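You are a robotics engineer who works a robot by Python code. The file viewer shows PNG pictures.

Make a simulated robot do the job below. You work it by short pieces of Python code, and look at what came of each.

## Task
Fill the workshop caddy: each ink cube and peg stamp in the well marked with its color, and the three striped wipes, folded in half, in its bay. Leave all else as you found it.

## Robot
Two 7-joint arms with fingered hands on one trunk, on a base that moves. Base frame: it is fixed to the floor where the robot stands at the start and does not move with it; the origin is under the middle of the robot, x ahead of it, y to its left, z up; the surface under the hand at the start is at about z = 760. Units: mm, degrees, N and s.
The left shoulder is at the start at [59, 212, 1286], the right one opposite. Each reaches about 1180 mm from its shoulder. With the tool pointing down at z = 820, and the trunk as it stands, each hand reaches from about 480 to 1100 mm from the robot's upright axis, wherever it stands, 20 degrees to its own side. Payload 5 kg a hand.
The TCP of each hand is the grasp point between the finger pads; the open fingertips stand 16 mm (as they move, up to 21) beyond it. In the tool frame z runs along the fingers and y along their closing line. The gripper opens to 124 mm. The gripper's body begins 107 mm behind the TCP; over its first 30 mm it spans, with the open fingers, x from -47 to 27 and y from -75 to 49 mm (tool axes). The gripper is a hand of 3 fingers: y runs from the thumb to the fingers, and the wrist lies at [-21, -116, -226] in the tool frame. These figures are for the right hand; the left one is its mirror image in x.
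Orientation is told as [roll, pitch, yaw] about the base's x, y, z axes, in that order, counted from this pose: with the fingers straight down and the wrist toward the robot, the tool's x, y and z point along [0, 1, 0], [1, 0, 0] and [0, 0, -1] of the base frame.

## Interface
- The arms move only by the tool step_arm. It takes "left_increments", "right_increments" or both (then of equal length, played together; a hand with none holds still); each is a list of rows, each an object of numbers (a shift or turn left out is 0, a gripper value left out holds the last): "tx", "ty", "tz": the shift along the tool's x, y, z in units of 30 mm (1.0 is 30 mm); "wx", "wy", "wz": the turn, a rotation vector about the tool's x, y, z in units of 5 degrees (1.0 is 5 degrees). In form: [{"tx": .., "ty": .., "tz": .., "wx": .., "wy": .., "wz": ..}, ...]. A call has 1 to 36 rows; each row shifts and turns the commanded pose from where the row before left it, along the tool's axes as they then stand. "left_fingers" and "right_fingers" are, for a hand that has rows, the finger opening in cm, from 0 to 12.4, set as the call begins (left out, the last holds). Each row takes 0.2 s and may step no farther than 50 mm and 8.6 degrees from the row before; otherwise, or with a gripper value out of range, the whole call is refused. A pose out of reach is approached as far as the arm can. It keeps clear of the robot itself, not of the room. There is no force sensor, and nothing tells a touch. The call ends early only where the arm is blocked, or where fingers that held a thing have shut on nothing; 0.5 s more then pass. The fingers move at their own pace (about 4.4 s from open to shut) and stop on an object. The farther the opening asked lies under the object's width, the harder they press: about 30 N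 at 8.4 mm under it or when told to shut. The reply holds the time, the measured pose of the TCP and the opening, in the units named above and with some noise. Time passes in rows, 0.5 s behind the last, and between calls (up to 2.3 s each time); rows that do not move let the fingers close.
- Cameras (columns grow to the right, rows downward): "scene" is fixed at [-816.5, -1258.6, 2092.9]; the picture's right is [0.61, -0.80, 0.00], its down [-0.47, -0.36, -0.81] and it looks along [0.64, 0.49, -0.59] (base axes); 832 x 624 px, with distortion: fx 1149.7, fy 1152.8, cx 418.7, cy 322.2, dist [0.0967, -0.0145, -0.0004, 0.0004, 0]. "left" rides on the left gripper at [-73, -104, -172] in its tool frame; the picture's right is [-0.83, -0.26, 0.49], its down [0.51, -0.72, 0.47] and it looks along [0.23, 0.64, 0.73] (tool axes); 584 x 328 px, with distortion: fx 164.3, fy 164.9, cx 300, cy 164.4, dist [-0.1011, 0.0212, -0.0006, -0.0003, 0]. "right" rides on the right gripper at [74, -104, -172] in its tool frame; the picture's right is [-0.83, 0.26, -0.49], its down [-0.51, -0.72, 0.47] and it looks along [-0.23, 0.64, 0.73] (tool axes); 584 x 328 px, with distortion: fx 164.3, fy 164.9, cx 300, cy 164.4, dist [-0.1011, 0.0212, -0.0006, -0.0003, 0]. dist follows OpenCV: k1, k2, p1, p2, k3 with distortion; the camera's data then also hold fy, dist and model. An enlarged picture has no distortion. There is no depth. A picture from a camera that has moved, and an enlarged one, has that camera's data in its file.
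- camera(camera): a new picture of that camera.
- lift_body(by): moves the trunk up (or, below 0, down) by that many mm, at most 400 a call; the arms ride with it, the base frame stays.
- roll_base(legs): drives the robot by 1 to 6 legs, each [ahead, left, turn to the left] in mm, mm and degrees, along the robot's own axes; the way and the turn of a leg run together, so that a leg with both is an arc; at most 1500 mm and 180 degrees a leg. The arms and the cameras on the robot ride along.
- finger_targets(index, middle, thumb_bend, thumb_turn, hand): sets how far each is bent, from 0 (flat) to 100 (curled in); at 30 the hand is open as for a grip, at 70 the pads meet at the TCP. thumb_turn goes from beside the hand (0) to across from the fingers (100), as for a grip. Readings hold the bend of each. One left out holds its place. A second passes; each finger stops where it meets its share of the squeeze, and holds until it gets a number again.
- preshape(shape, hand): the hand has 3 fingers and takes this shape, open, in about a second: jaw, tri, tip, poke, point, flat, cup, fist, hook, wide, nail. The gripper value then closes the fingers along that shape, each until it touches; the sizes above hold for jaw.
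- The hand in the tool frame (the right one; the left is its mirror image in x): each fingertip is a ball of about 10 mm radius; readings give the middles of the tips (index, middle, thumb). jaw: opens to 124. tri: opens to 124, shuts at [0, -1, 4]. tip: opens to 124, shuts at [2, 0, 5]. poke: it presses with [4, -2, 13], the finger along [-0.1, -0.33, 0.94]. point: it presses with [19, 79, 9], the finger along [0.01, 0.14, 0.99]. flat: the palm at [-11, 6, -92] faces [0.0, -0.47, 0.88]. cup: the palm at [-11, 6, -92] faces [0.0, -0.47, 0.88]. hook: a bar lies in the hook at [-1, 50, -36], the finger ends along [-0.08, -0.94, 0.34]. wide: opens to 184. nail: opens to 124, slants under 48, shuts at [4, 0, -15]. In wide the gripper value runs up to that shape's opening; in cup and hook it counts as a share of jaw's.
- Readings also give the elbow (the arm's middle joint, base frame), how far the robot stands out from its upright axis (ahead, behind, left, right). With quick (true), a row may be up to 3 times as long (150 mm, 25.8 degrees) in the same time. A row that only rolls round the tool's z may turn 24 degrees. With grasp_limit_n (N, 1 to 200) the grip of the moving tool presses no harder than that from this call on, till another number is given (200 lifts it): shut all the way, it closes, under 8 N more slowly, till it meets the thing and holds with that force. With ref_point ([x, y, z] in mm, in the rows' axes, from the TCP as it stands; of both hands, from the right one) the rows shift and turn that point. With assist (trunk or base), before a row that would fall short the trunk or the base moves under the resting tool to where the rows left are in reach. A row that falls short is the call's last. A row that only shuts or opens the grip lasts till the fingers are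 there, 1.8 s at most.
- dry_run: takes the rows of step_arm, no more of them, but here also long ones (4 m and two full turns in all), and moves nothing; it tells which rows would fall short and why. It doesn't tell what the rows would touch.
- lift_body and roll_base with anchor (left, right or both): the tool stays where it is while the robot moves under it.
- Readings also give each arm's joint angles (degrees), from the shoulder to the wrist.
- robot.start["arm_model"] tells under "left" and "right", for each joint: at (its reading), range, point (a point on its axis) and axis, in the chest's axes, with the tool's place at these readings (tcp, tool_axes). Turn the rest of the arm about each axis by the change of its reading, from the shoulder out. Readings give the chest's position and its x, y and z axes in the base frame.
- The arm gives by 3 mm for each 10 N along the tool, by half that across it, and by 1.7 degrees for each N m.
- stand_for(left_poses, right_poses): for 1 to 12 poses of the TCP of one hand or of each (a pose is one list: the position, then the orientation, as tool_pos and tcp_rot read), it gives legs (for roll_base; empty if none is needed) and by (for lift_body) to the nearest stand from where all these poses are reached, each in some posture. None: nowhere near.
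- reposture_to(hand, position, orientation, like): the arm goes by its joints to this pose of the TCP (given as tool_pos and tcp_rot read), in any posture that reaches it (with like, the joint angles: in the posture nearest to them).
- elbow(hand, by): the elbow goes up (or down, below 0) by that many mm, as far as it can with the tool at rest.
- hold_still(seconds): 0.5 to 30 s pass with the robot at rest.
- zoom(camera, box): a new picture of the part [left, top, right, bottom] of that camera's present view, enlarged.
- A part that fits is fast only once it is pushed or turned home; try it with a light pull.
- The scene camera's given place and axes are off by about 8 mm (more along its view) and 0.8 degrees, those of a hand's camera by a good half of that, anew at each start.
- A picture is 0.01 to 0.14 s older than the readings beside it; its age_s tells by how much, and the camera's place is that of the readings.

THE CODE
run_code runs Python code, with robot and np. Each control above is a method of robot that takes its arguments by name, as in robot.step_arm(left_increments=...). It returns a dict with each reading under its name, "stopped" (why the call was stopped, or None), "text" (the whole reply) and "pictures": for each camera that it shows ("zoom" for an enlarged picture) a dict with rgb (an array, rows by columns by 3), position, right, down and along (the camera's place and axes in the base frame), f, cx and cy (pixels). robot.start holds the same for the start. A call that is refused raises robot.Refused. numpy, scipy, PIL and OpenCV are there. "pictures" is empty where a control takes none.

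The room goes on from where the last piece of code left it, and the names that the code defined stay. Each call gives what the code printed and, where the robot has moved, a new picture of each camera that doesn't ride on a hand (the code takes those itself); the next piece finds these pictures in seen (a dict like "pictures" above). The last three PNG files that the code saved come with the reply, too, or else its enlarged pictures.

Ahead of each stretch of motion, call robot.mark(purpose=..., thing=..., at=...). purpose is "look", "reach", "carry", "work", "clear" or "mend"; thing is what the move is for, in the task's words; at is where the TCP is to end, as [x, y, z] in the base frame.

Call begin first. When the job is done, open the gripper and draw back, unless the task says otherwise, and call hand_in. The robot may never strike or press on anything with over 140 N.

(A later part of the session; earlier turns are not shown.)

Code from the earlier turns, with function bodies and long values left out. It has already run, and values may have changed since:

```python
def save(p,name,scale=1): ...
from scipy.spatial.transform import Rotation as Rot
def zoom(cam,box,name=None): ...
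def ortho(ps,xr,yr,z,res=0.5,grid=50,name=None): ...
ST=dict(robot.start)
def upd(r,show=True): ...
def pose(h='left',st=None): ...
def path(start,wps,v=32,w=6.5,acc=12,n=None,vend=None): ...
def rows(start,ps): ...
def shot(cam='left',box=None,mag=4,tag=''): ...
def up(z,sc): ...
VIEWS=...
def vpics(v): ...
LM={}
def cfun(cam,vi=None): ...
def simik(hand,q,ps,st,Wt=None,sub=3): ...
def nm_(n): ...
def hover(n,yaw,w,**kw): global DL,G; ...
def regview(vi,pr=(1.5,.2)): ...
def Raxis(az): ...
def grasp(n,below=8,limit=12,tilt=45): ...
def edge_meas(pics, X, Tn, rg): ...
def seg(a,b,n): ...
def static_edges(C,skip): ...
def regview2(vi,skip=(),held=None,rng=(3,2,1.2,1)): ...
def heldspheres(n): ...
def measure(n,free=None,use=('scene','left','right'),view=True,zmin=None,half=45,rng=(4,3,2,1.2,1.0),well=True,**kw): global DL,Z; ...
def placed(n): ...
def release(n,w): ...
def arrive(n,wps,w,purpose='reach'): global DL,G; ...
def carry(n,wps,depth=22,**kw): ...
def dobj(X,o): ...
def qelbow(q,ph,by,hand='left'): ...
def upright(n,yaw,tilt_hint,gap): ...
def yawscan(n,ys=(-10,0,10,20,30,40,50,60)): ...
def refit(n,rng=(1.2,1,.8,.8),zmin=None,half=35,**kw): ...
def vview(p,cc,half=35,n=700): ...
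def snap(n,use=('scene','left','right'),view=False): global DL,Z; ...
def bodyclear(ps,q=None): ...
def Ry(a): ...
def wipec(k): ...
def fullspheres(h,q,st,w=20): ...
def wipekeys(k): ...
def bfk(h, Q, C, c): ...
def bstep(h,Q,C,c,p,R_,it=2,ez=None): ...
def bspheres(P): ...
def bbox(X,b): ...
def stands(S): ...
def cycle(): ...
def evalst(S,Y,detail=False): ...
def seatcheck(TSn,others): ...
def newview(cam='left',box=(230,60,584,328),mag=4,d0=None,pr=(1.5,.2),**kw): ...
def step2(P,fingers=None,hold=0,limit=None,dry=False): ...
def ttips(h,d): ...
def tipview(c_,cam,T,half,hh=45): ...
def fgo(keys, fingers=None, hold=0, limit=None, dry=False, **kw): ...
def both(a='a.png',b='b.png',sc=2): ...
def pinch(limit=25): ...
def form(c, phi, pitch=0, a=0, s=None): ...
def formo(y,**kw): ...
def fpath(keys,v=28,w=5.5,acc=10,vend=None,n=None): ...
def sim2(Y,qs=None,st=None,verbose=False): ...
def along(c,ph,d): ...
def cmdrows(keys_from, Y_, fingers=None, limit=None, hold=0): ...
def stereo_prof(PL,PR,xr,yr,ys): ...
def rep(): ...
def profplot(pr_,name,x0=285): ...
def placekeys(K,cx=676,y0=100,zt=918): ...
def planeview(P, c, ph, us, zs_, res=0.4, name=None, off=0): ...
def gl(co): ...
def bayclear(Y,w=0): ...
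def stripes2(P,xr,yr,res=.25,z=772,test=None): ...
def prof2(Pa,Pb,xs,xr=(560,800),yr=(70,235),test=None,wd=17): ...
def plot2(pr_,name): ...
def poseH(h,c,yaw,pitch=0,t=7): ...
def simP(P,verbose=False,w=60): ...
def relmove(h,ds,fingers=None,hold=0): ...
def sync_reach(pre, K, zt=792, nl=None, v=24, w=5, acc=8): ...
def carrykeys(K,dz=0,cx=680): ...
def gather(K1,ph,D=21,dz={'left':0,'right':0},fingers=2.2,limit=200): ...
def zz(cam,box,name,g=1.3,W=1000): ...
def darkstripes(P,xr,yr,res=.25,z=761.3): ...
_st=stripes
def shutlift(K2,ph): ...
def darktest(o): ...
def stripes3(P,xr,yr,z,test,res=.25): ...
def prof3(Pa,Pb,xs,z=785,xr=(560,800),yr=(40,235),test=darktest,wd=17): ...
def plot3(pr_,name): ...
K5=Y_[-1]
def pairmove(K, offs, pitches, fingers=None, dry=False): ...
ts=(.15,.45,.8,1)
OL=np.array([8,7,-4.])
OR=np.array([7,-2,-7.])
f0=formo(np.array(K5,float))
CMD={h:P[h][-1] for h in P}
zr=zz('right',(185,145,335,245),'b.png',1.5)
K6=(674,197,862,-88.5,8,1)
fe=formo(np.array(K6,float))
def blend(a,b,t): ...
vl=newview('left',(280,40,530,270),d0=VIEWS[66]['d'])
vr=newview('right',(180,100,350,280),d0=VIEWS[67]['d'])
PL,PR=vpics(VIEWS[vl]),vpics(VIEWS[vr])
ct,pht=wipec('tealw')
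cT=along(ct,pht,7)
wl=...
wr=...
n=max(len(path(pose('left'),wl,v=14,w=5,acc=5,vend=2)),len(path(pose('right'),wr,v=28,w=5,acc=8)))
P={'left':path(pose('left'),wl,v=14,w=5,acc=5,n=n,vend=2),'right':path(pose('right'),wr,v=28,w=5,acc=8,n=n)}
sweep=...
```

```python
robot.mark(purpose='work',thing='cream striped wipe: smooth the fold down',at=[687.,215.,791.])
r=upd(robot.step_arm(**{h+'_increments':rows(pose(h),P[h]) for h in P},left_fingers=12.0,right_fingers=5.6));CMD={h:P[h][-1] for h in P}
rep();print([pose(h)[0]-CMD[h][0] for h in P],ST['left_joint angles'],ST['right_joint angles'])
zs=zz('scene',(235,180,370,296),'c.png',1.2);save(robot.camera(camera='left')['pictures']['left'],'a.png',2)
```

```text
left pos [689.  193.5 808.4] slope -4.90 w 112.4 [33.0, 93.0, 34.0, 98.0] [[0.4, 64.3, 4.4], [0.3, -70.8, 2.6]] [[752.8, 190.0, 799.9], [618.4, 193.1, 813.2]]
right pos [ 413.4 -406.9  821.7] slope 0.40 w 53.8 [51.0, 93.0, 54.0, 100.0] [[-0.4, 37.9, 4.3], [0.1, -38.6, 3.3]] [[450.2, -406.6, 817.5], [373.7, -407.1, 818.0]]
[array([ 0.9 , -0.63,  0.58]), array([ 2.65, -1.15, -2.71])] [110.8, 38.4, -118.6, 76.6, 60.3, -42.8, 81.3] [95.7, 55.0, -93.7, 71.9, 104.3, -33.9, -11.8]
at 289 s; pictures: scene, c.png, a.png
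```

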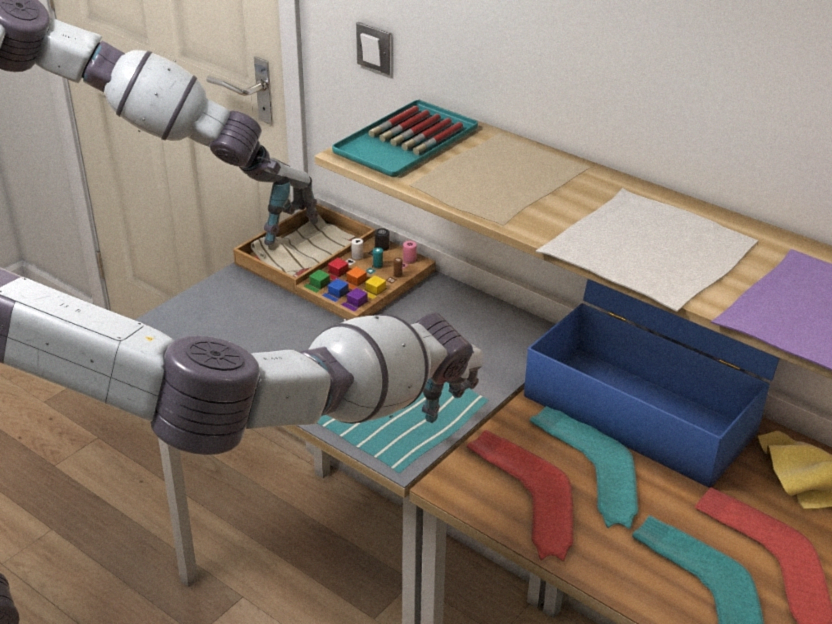

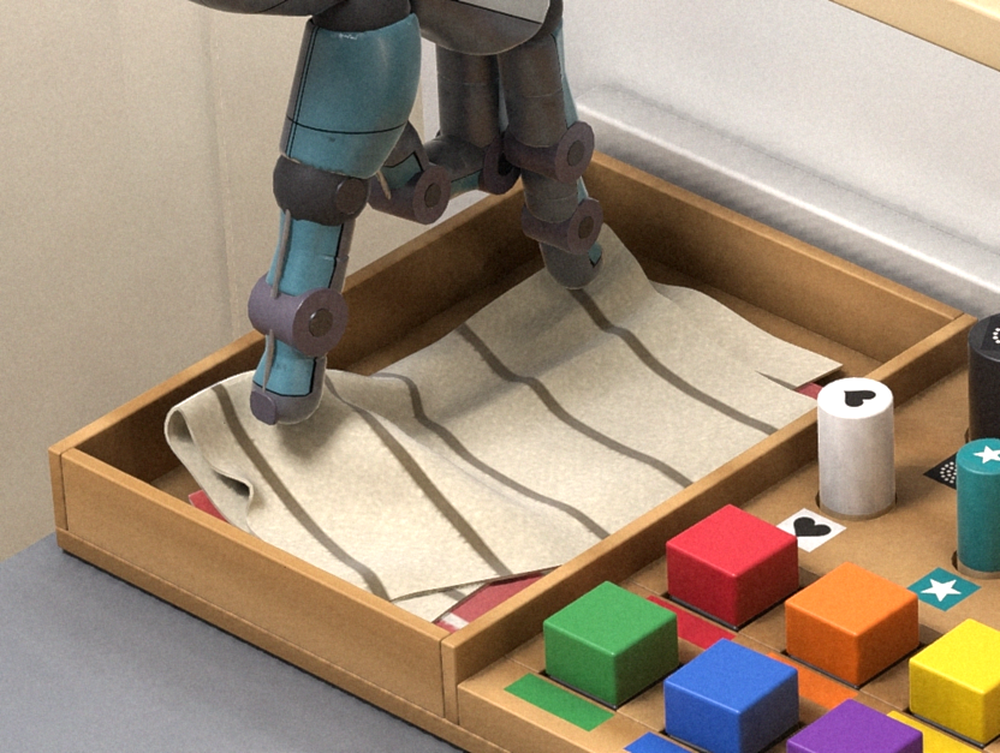

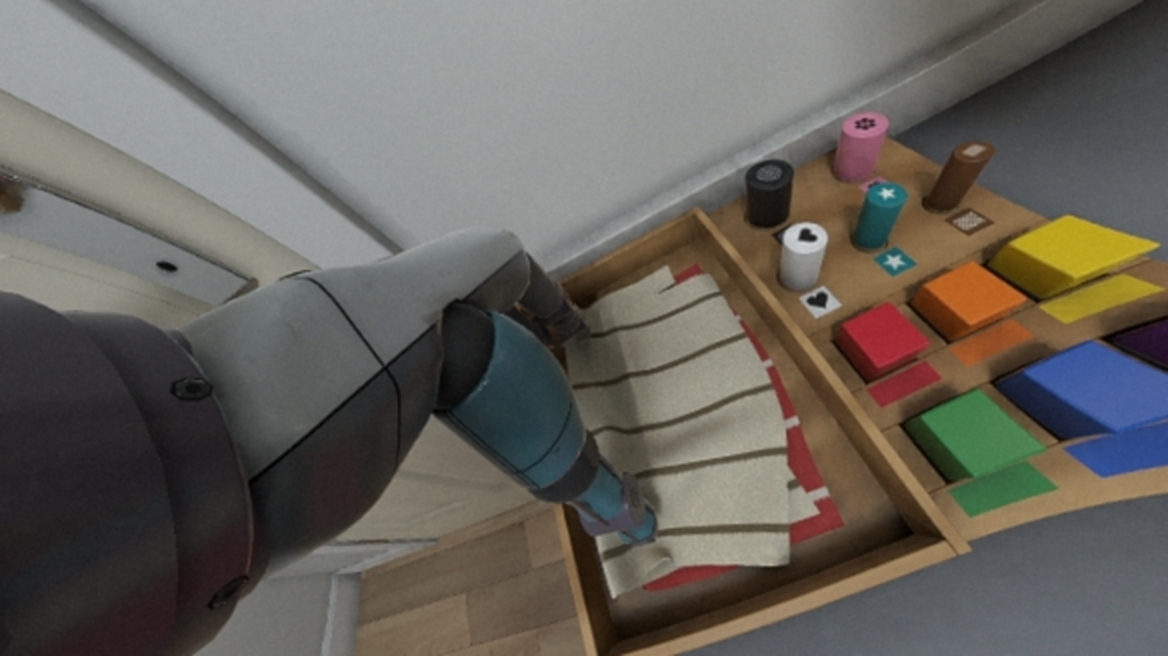

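```python
sweep=[poseH('left',(687,y,z),-1.4,pt,6) for y,z,pt in[(192,802,-6.8),(195,799,-7.3),(199.5,796,-6.2),(204,793.3,-4.5),(208.5,790.5,-2.5),(211.3,788.3,-1),(212,787.3,0),(212,787.3,0),(212,790,0),(211.5,799,0),(210.5,812,0),(208,823,0),(206,827,0)]]
print(simP({'left':sweep},w=112))
r=upd(robot.step_arm(left_increments=rows(CMD['left'],sweep)));CMD['left']=sweep[-1]
rep()
zs=zz('scene',(235,180,370,296),'c.png',1.2)
vl=newview('left',(240,110,500,328),d0=VIEWS[68]['d']);PL=vpics(VIEWS[vl]);ortho(PL,(545,815),(50,250),775.5,.35,20,'a.png');ortho([cfun('scene')(zs)],(545,815),(50,250),775.5,.35,20,'b.png');
```

```text
[('l-bayleft', 5), ('l-j3', 28), ('l-bayback', 32), ('l-rail', 33), ('l-bayfront', 43), ('r-j3', 53)]
left pos [688.4 208.9 830.7] slope 0.10 w 112.4 [33.0, 93.0, 34.0, 98.0] [[0.4, 64.3, 4.4], [0.3, -70.8, 2.6]] [[752.8, 205.5, 827.8], [617.7, 208.4, 829.4]]
right pos [ 413.5 -406.6  821.7] slope 0.40 w 53.8 [51.0, 93.0, 54.0, 100.0] [[-0.4, 37.9, 4.3], [0.1, -38.6, 3.3]] [[450.3, -406.3, 817.5], [373.8, -406.8, 818.0]]
view 77 left matches 6 rms 0.54 d [-1.68 -2.69  0.72 -0.06  0.06 -0.02]
at 295 s; pictures: scene, c.png, a.png, b.png
```

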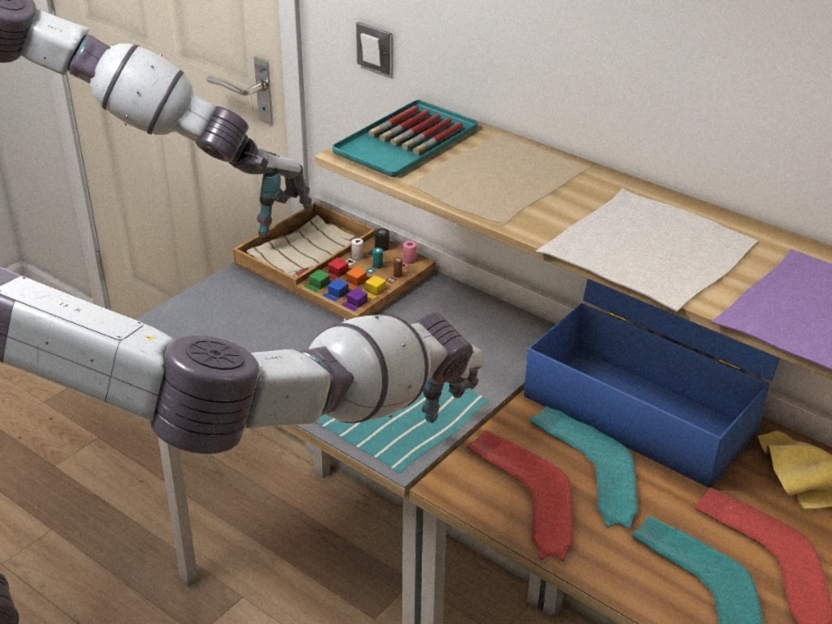

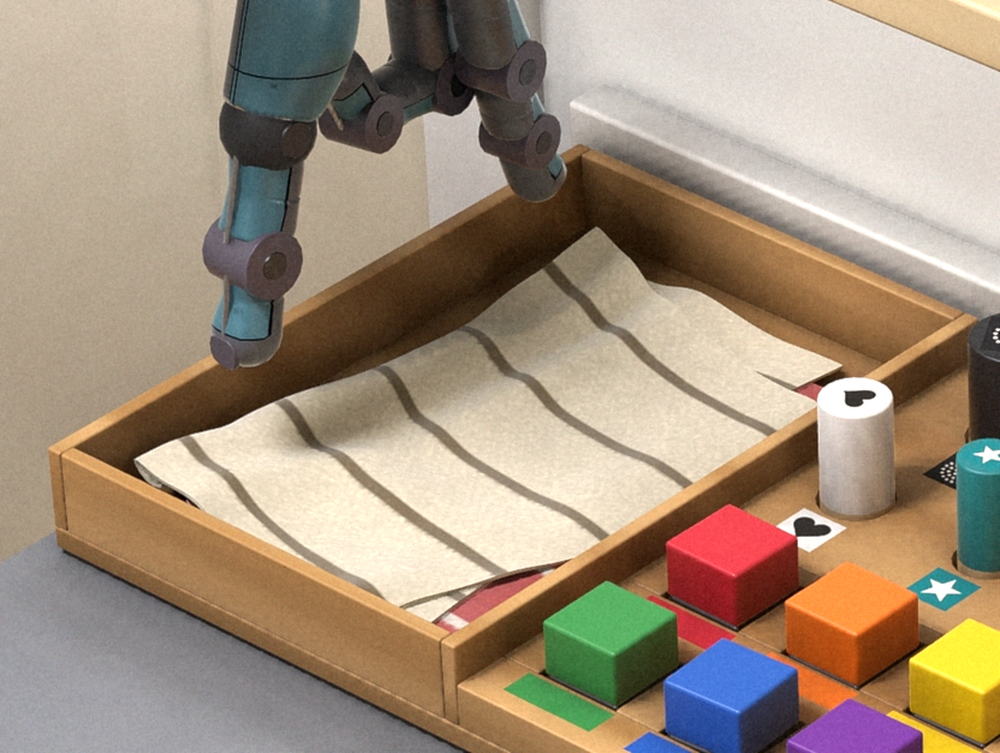

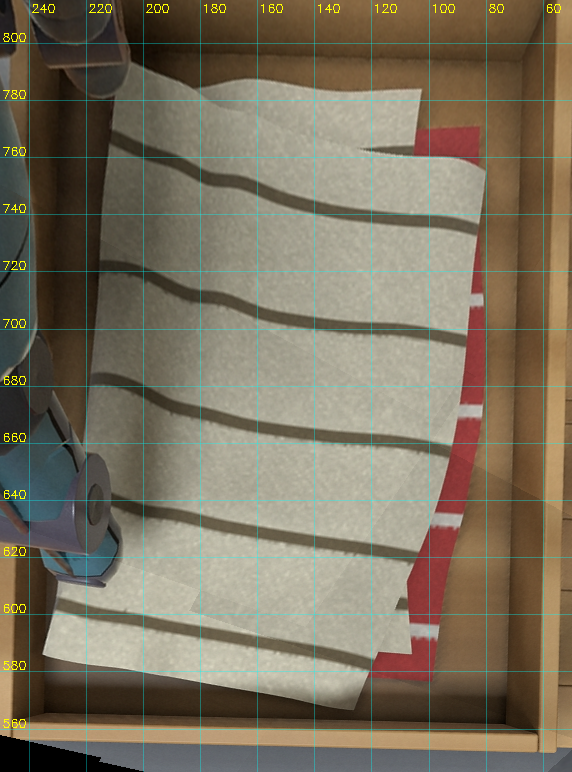

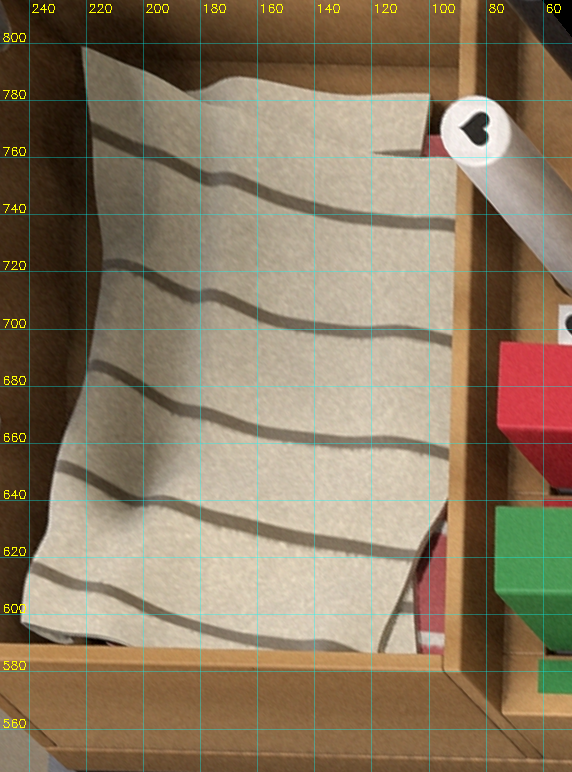

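```python
robot.mark(purpose='work',thing='cream striped wipe: square up the fold',at=[697.,215.,791.])
a_=path(CMD['left'],[poseH('left',(686,168,806),-1.4,0,6),poseH('left',(686,156,781.7),-1.4,0,6)],v=16,acc=6,vend=1.8)
b_=[poseH('left',(686,y,z),-1.4,0,6) for y,z in[(154,781.7),(149.5,781.7),(145,781.7),(143,781.7)]]
print(len(a_),simP({'left':a_+b_},w=112))
r=upd(robot.step_arm(left_increments=rows(CMD['left'],a_+b_)));CMD['left']=b_[-1]
rep();print(pose('left')[0]-CMD['left'][0])
zs=zz('scene',(235,180,370,296),'c.png',1.2);zl=zoom('left',(270,110,470,328));ortho([cfun('left',vl)(zl)],(545,815),(50,250),775.5,.35,20,'a.png');
```

```text
10 [('l-j3', 28), ('l-bayleft', 28), ('l-bayback', 33), ('l-rail', 36), ('l-bayfront', 42), ('r-j3', 53)]
left pos [687.5 146.2 785.6] slope 0.10 w 111.6 [31.0, 93.0, 34.0, 97.0] [[0.4, 69.3, 2.5], [0.3, -70.8, 2.6]] [[756.9, 142.8, 784.6], [616.8, 145.8, 784.3]]
right pos [ 413.4 -406.8  821.6] slope 0.40 w 53.8 [51.0, 93.0, 54.0, 100.0] [[-0.4, 37.9, 4.3], [0.1, -38.6, 3.3]] [[450.2, -406.5, 817.4], [373.7, -407.0, 817.9]]
[0.77 0.06 1.  ]
at 299 s; pictures: scene, c.png, a.png
```

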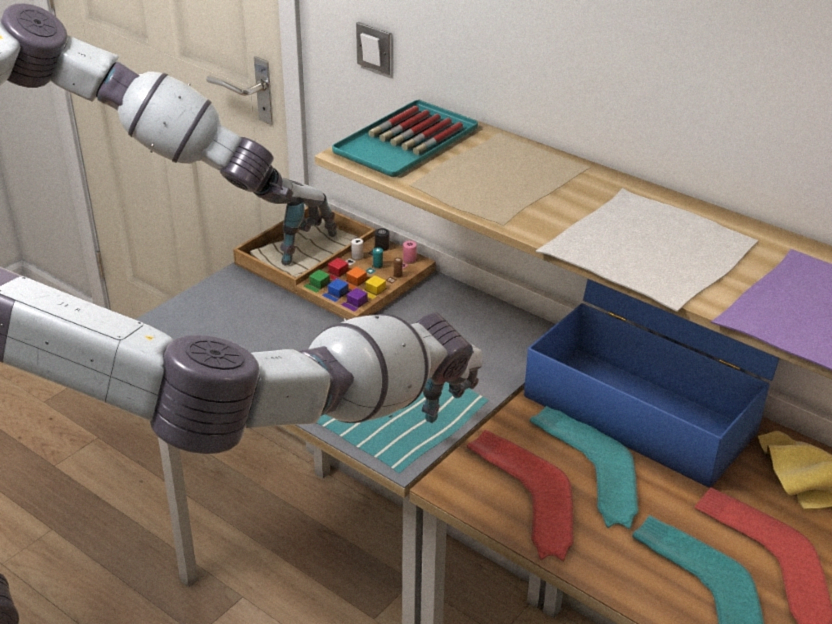

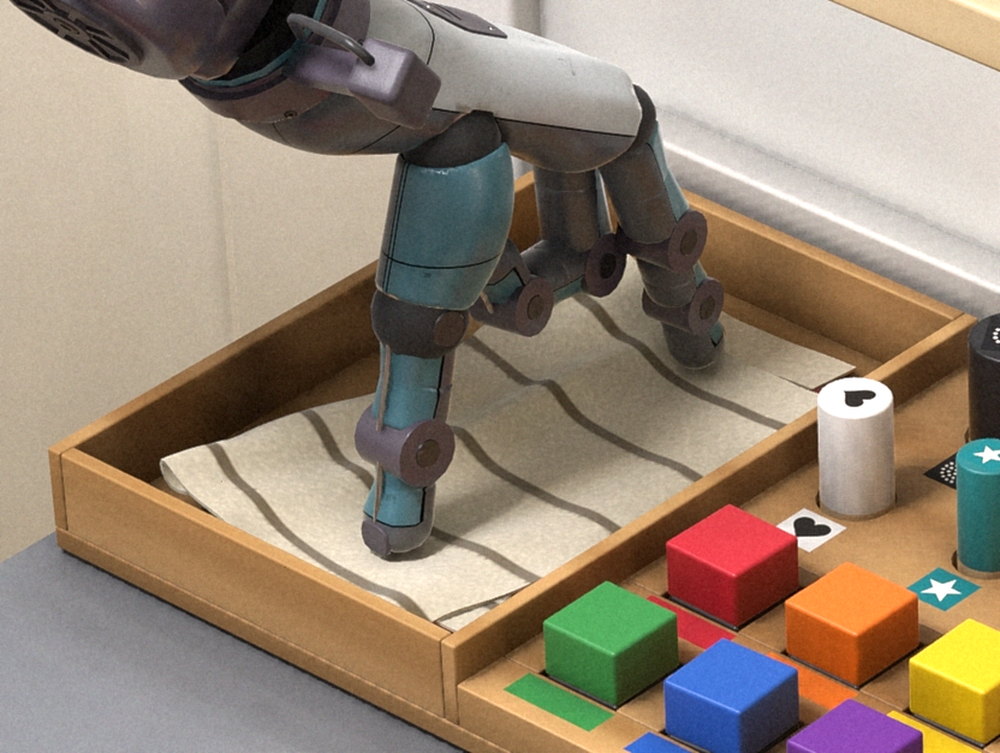

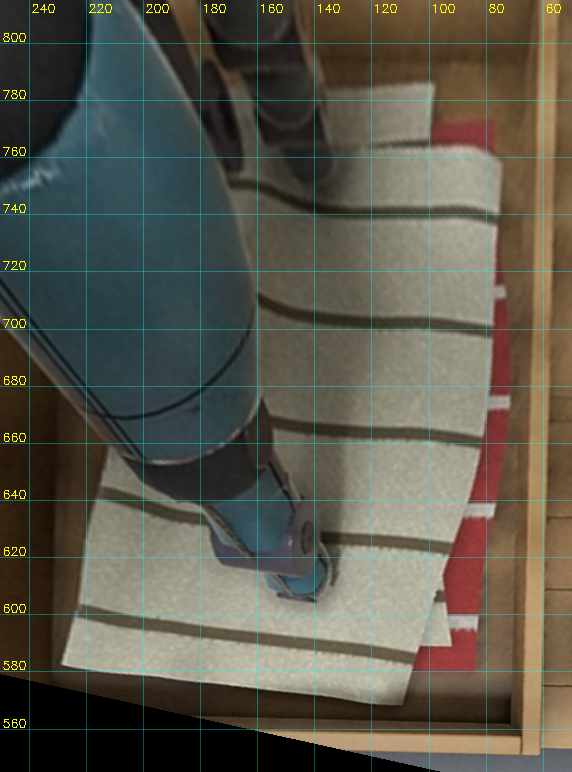

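```python
a_=[poseH('left',(686,y,z),yw,pt,6) for y,z,yw,pt in[(142,781.2,-2,-.2),(139.5,781.1,-3.4,-.3),(137.7,781.1,-4.3,-.3),(137.5,781.1,-4.4,-.3),(137.5,784,-4.4,-.8),(139,788,-4,-2.2)]]
b_=[poseH('left',(x,y,z),yw,-3,6) for x,y,z,yw in[(686,146,789.3,-3.5),(686.5,156,789.3,-3),(687.5,167,789.3,-2.5),(689,177,789.4,-2),(690.5,186,789.5,-1.5),(692,194,789.5,-1),(693.5,201,789.5,-.6),(695,206.5,789.5,-.3),(696,210,789.3,0),(696,211,789,0)]]
print(simP({'left':a_+b_},w=118))
r=upd(robot.step_arm(left_increments=rows(CMD['left'],a_+b_)));CMD['left']=b_[-1]
rep();print(pose('left')[0]-CMD['left'][0])
zs=zz('scene',(235,180,370,296),'c.png',1.2);zl=zoom('left',(270,110,470,328));ortho([cfun('left',vl)(zl)],(545,815),(50,250),775.5,.35,20,'a.png');
```

```text
[('l-bayleft', 6), ('l-bayback', 22), ('l-rail', 22), ('l-j3', 28), ('l-bayfront', 40), ('l-wall2', 47)]
left pos [697.6 214.5 792.4] slope -2.70 w 109.8 [32.0, 93.0, 34.0, 97.0] [[-0.9, 69.5, 4.2], [-0.2, -71.1, 1.5]] [[766.9, 211.6, 786.5], [626.6, 211.6, 795.7]]
right pos [ 413.3 -406.5  821.8] slope 0.40 w 53.8 [51.0, 93.0, 54.0, 100.0] [[-0.4, 37.9, 4.3], [0.1, -38.6, 3.3]] [[450.1, -406.2, 817.6], [373.6, -406.7, 818.1]]
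[0.68 0.34 0.55]
at 305 s; pictures: scene, c.png, a.png
```

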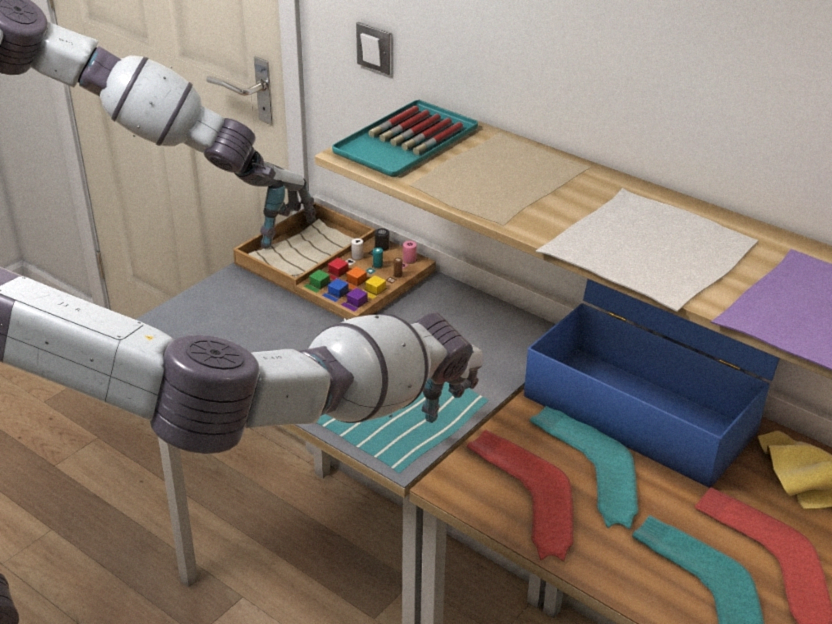

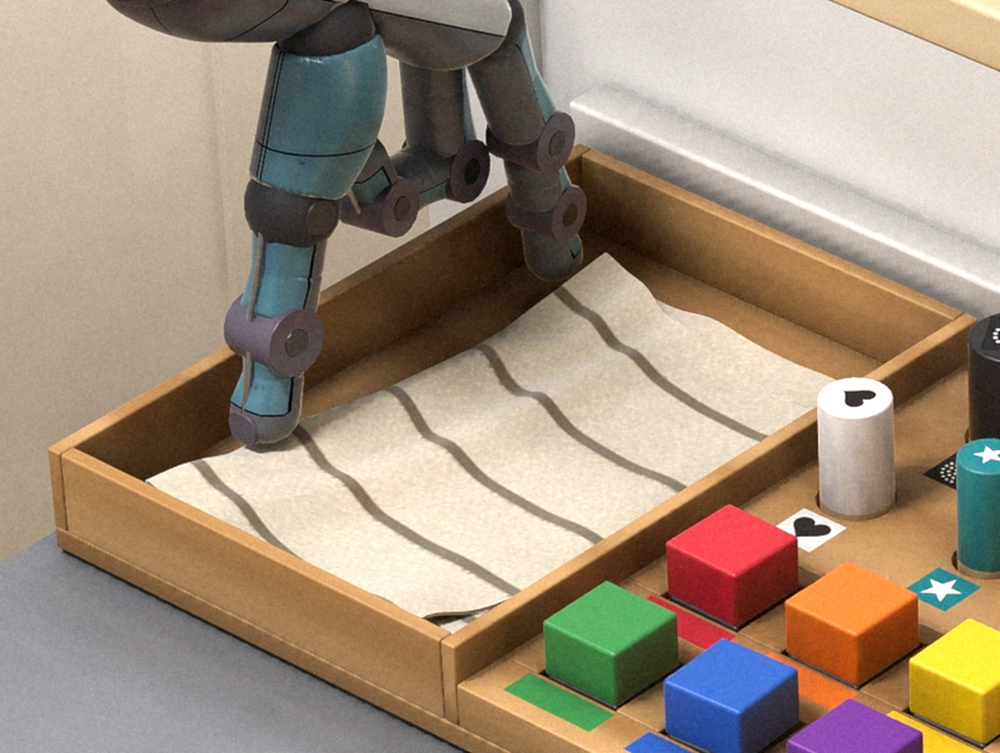

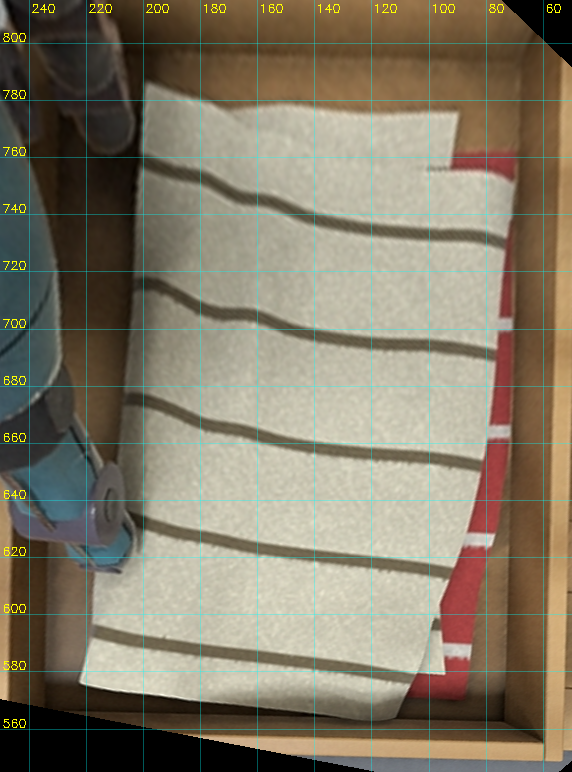

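```python
c1=along(ct,pht,11.3)+[0,3];K1=(*c1,768.3,pht,0.1,0);print(c1)
pre={'left':[poseH('left',(695,209,822),0,-1.5,6),poseH('left',(640,175,856),-1,0,7),poseH('left',(470,-20,852),-4,0,7),formo(np.array((c1[0]+3,c1[1]+14,815,*K1[3:])))['left']],'right':[]}
P=sync_reach(pre,K1,v=28);n=len(P['left'])
top=formo(np.array(K1))['right'];P['right']=[pose('right')]*(n-10)+path(pose('right'),[(top[0]+[0,0,22],top[1]),top],v=12,acc=5,vend=1.6,n=10)
print(n,simP({h:P[h][:12] for h in P},w=115),simP({h:P[h] for h in P},w=56));print(np.array([[*a[0],b[0][2]] for a,b in zip(P['left'],P['right'])]).round(0))
qs={h:simik(h,ST[h+'_joint angles'],P[h],ST)[-1] for h in P};print(qs)
Y=fpath(carrykeys((*along(c1,pht,-18),769,pht,-1,0),dz=8),v=22,w=4.5,acc=8,vend=4);print(len(Y),sim2(Y,qs=qs))
print(step2(P,dry=True))
```

```text
[ 417.09 -322.11]
33 [('l-bayleft', 6), ('l-rail', 24), ('l-bayback', 24), ('l-j3', 27), ('l-pegs', 38), ('l-bayright', 44)] [('l-bayleft', 7), ('l-j2', 21), ('l-j3', 27), ('mutual', 32), ('l-bayright', 44), ('l-bayfront', 44)]
[[ 698.  214.  798.  822.]
 [ 697.  214.  811.  822.]
 [ 693.  210.  831.  822.]
 [ 675.  200.  848.  822.]
 [ 652.  186.  857.  822.]
 [ 630.  170.  859.  822.]
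 [ 608.  152.  859.  822.]
 [ 587.  134.  859.  822.]
 [ 567.  115.  858.  822.]
 [ 547.   95.  858.  822.]
 [ 529.   74.  857.  822.]
 [ 511.   53.  857.  822.]
 [ 495.   30.  856.  822.]
 [ 481.    6.  856.  822.]
 [ 470.  -20.  855.  822.]
 [ 461.  -46.  853.  822.]
 [ 455.  -72.  851.  822.]
 [ 449.  -96.  849.  822.]
 [ 444. -119.  846.  822.]
 [ 440. -141.  843.  822.]
 [ 437. -160.  839.  822.]
 [ 434. -178.  835.  822.]
 [ 431. -195.  830.  822.]
 [ 428. -209.  825.  820.]
 [ 426. -222.  820.  814.]
 [ 423. -231.  812.  805.]
 [ 422. -237.  803.  796.]
 [ 422. -239.  794.  789.]
 [ 422. -239.  786.  783.]
 [ 422. -239.  780.  779.]
 [ 422. -239.  776.  776.]
 [ 422. -239.  773.  773.]
 [ 422. -239.  771.  773.]]
{'left': array([ 101.72,   -1.9 , -113.19,   69.7 ,   45.17,  -64.48,  110.07]), 'right': array([ 91.9 ,  52.41, -93.77,  68.26, 105.14, -30.89, -13.86])}
53 ([('r-j2', 12), ('l-j3', 14), ('r-j6', 15), ('l-j5', 19), ('mutual', 20), ('l-j2', 21)], {'left': array([  88.4,   34.3,  -80.1,   40.1,  144.5,  -48.8, -110.7]), 'right': array([  85.8,  -10.9,  -99.6,   59.9,    8. , -100.3,  150.9])})
every row is in reach
left fingertips at the last pose, as now bent (base frame): [[489.0, -247.0, 767.0], [419.0, -219.0, 826.0], [350.0, -232.0, 770.0]]
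right fingertips at the last pose, as now bent (base frame): [[453.0, -402.0, 768.0], [411.0, -426.0, 826.0], [377.0, -402.0, 770.0]]
at 307 s; pictures: scene
```

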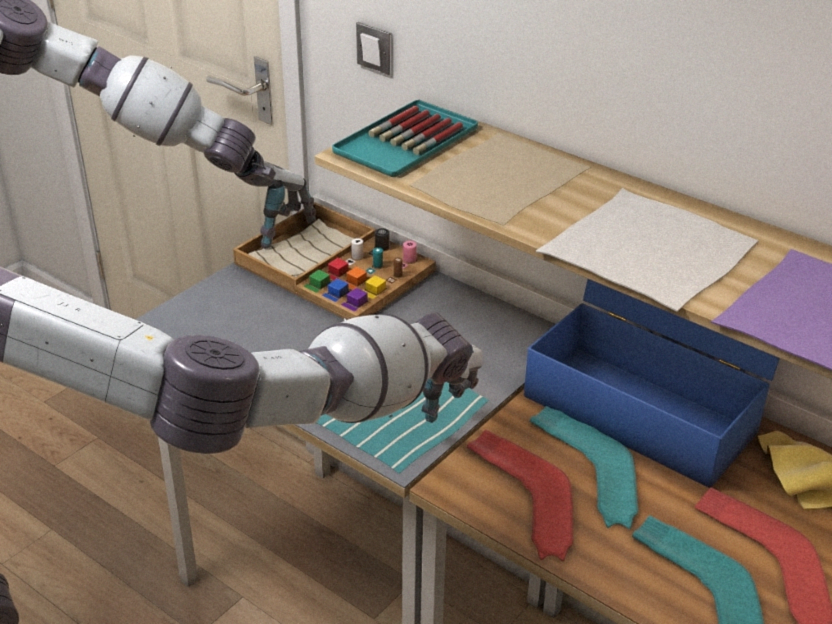

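```python
robot.mark(purpose='reach',thing='teal striped wipe',at=[422.,-239.,773.])
r=upd(robot.step_arm(**{h+'_increments':rows(pose(h),P[h]) for h in P},left_fingers=5.5))
rep();print([pose(h)[0]-P[h][-1][0] for h in P],ST['left_joint angles'],ST['right_joint angles'])
vl=newview('left',(210,20,584,328),d0=VIEWS[69]['d']);vr=newview('right',(60,30,480,328),d0=VIEWS[70]['d'])
PL,PR=vpics(VIEWS[vl]),vpics(VIEWS[vr])
ortho(PL,(265,555),(-440,-195),761.3,.4,20,'a.png');ortho(PR,(265,555),(-440,-195),761.3,.4,20,'b.png');zs=zz('scene',(235,180,370,296),'c.png',1.2)
for h,v_ in(('left',vl),('right',vr)): print(h,ttips(h,VIEWS[v_]['d']).round(1))
```

```text
left pos [ 420.5 -238.6  775. ] slope -0.10 w 54.2 [52.0, 93.0, 54.0, 100.0] [[0.3, 37.2, 4.8], [-0.7, -37.8, 2.7]] [[457.6, -244.7, 771.5], [382.9, -237.8, 773.9]]
right pos [ 414.8 -403.2  776.6] slope 0.00 w 55.6 [51.0, 93.0, 51.0, 100.0] [[-0.4, 37.9, 4.3], [-0.3, -38.9, 2.9]] [[451.6, -403.3, 772.1], [374.8, -403.6, 773.5]]
[array([-1.35,  0.46,  3.82]), array([-0.23, -0.24,  3.89])] [101.7, -1.7, -112.6, 69.9, 45.3, -64.8, 109.7] [91.6, 52.4, -92.8, 68.3, 104.2, -31.6, -13.4]
view 78 left matches 4 rms 0.12 d [-0.5  -0.42 -0.22 -0.01  0.01 -0.02]
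view 79 right matches 4 rms 0.24 d [-0.29  0.42  0.42  0.   -0.02  0.04]
left [[ 457.  -243.1  769.9]
 [ 382.3 -236.2  772.3]]
right [[ 452.4 -402.4  772.7]
 [ 375.6 -402.7  774.1]]
at 314 s; pictures: scene, a.png, b.png, c.png
```

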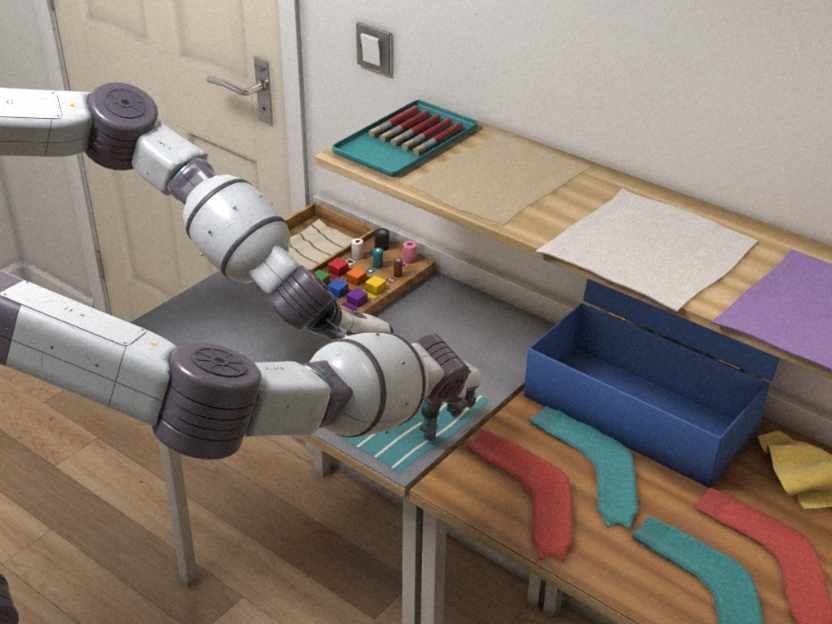

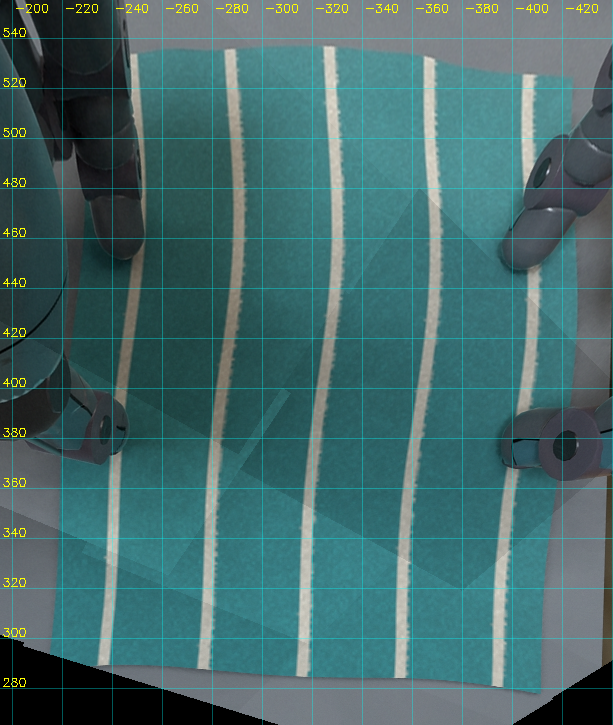

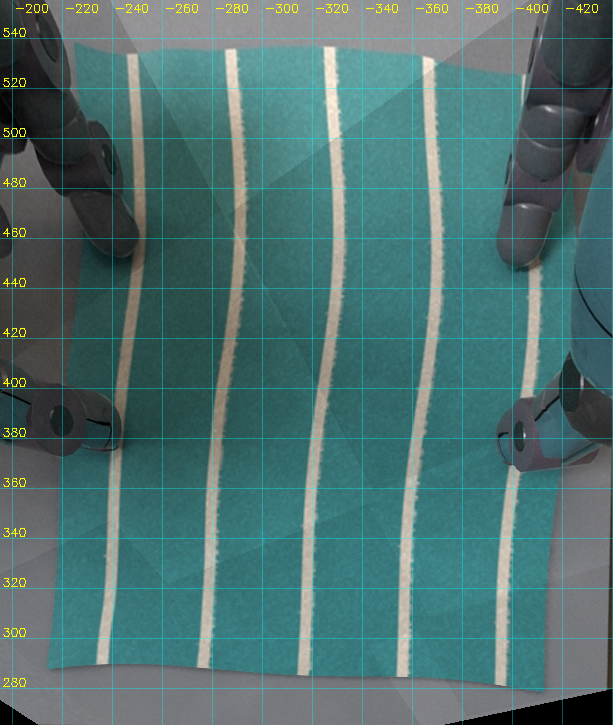

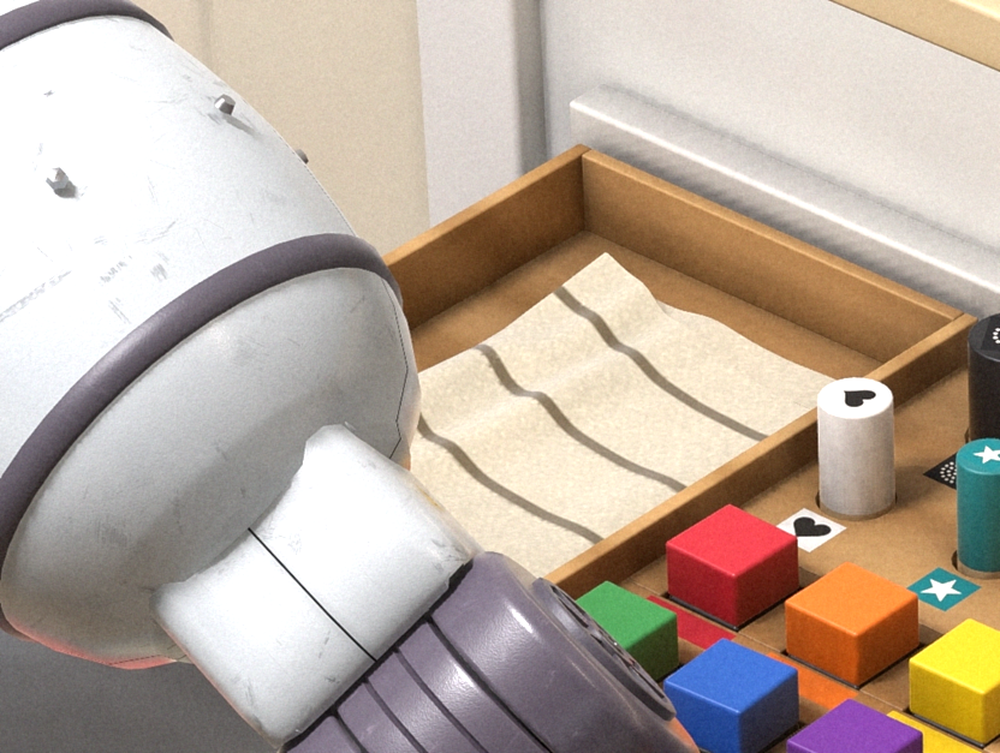

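```python
K2=gather(K1,pht,D=18,dz={'left':.6,'right':.8})
rep()
for n_ in LM:
    if LM[n_]['grp']=='wipe': LM[n_]['live']=False
def curview(cam,box,d):
    s=shot(cam,box,4);VIEWS.append(dict(kind=cam,pics=s['tiles']+[s['full']],st=s['st'],d=np.array(d)));return len(VIEWS)-1
vl=curview('left',(210,20,584,328),VIEWS[78]['d']);vr=curview('right',(60,30,480,328),VIEWS[79]['d'])
PL,PR=vpics(VIEWS[vl]),vpics(VIEWS[vr])
ortho(PR,(265,530),(-440,-195),761.3,.4,20,'c.png');zz('left',(345,105,450,180),'a.png',1.5);zz('right',(165,115,270,190),'b.png',1.5);
```

```text
left pos [ 402.  -237.6  774. ] slope -0.90 w 16.4 [69.0, 99.0, 66.0, 100.0] [[-3.2, 13.0, 3.2], [0.1, -13.4, 1.7]] [[414.6, -244.6, 772.4], [388.7, -238.2, 773.9]]
right pos [ 396.  -401.9  775.2] slope -0.80 w 13.0 [70.0, 100.0, 66.0, 100.0] [[3.3, 10.1, 2.4], [1.2, -12.0, 2.3]] [[405.0, -398.7, 773.1], [382.9, -400.8, 773.1]]
at 316 s; pictures: scene, c.png, a.png, b.png
```

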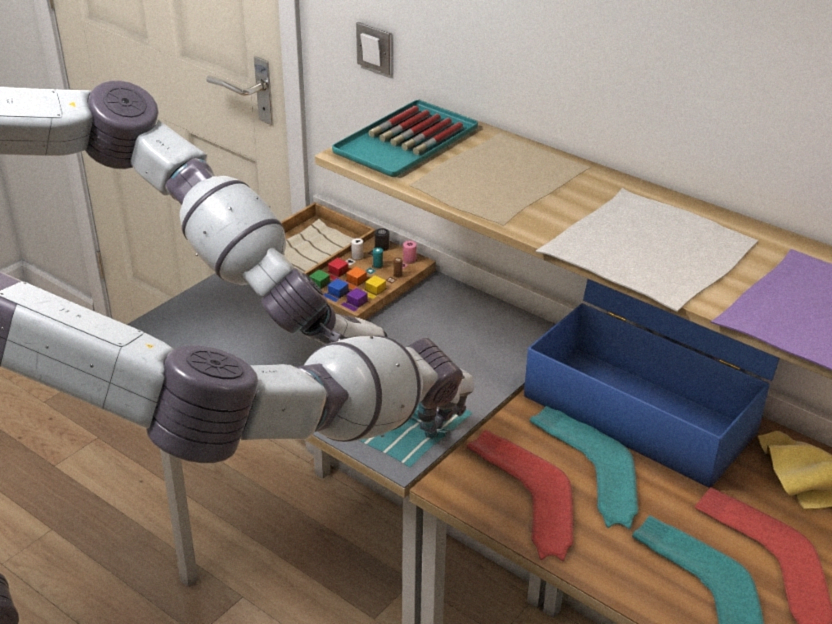

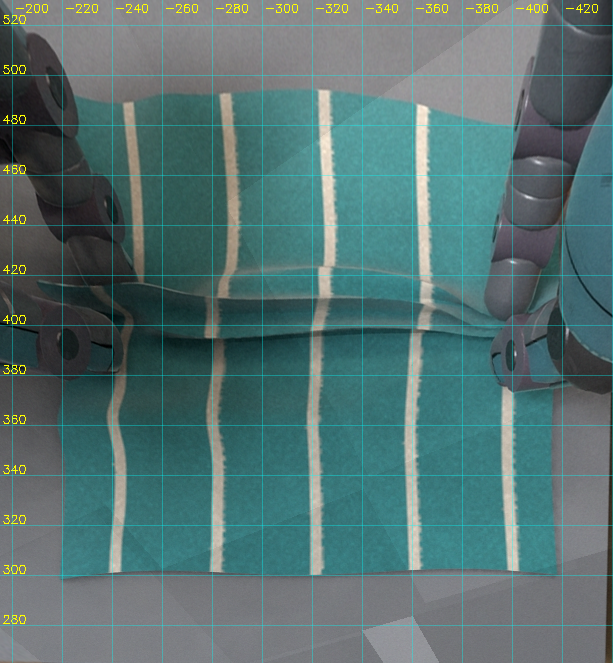

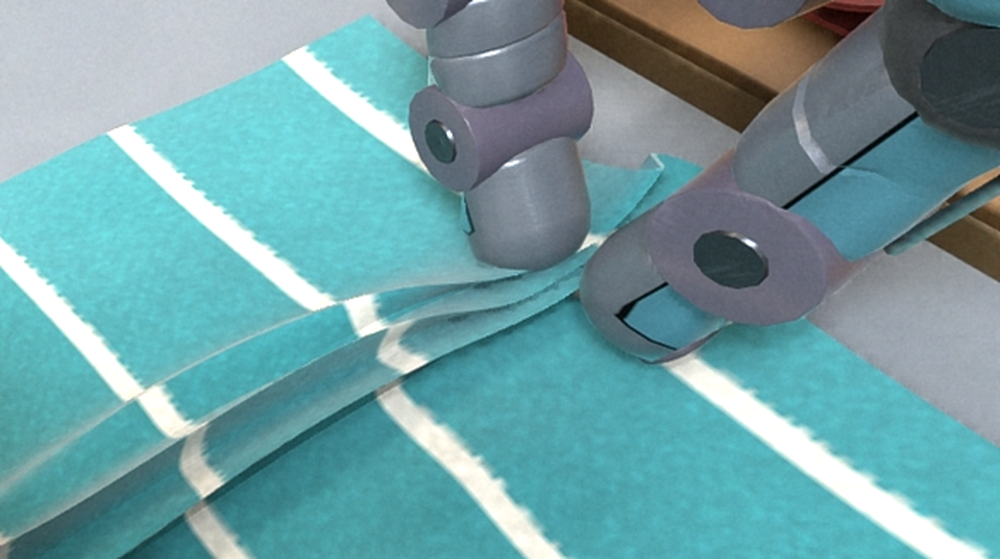

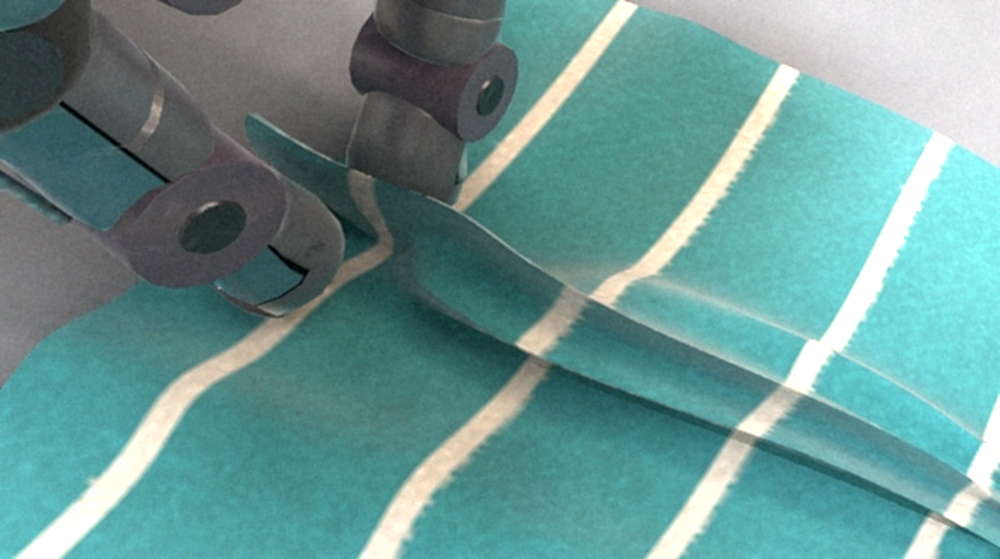

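```python
def lightstripes(P,xr,yr,res=.25,z=761.3):
    o=ortho(P,xr,yr,z,res,0).astype(float);m=(o[...,0]>1.03*o[...,2])&(o[...,0]>.98*o[...,1])&(o[...,0]>70);pts=[]
    for r_ in range(0,m.shape[0],1):
        d=np.diff(np.r_[0,m[r_].astype(int),0]);a=np.where(d>0)[0];b=np.where(d<0)[0]
        for i,j in zip(a,b):
            if 2.5<(j-i)*res<9: pts.append((xr[1]-r_*res,yr[1]-(i+j-1)/2*res,z))
    return np.array(pts)
stripes=lightstripes;pr_=stereo_prof(PL,PR,(290,500),(-420,-220),[-243,-283,-323,-362,-400]);stripes=_st
profplot(pr_,'a.png')
zz('left',(385,120,435,155),'b.png',1.5);zz('right',(265,165,330,215),'c.png',1.6);
```

```text
at 316 s; pictures: a.png, b.png, c.png
```

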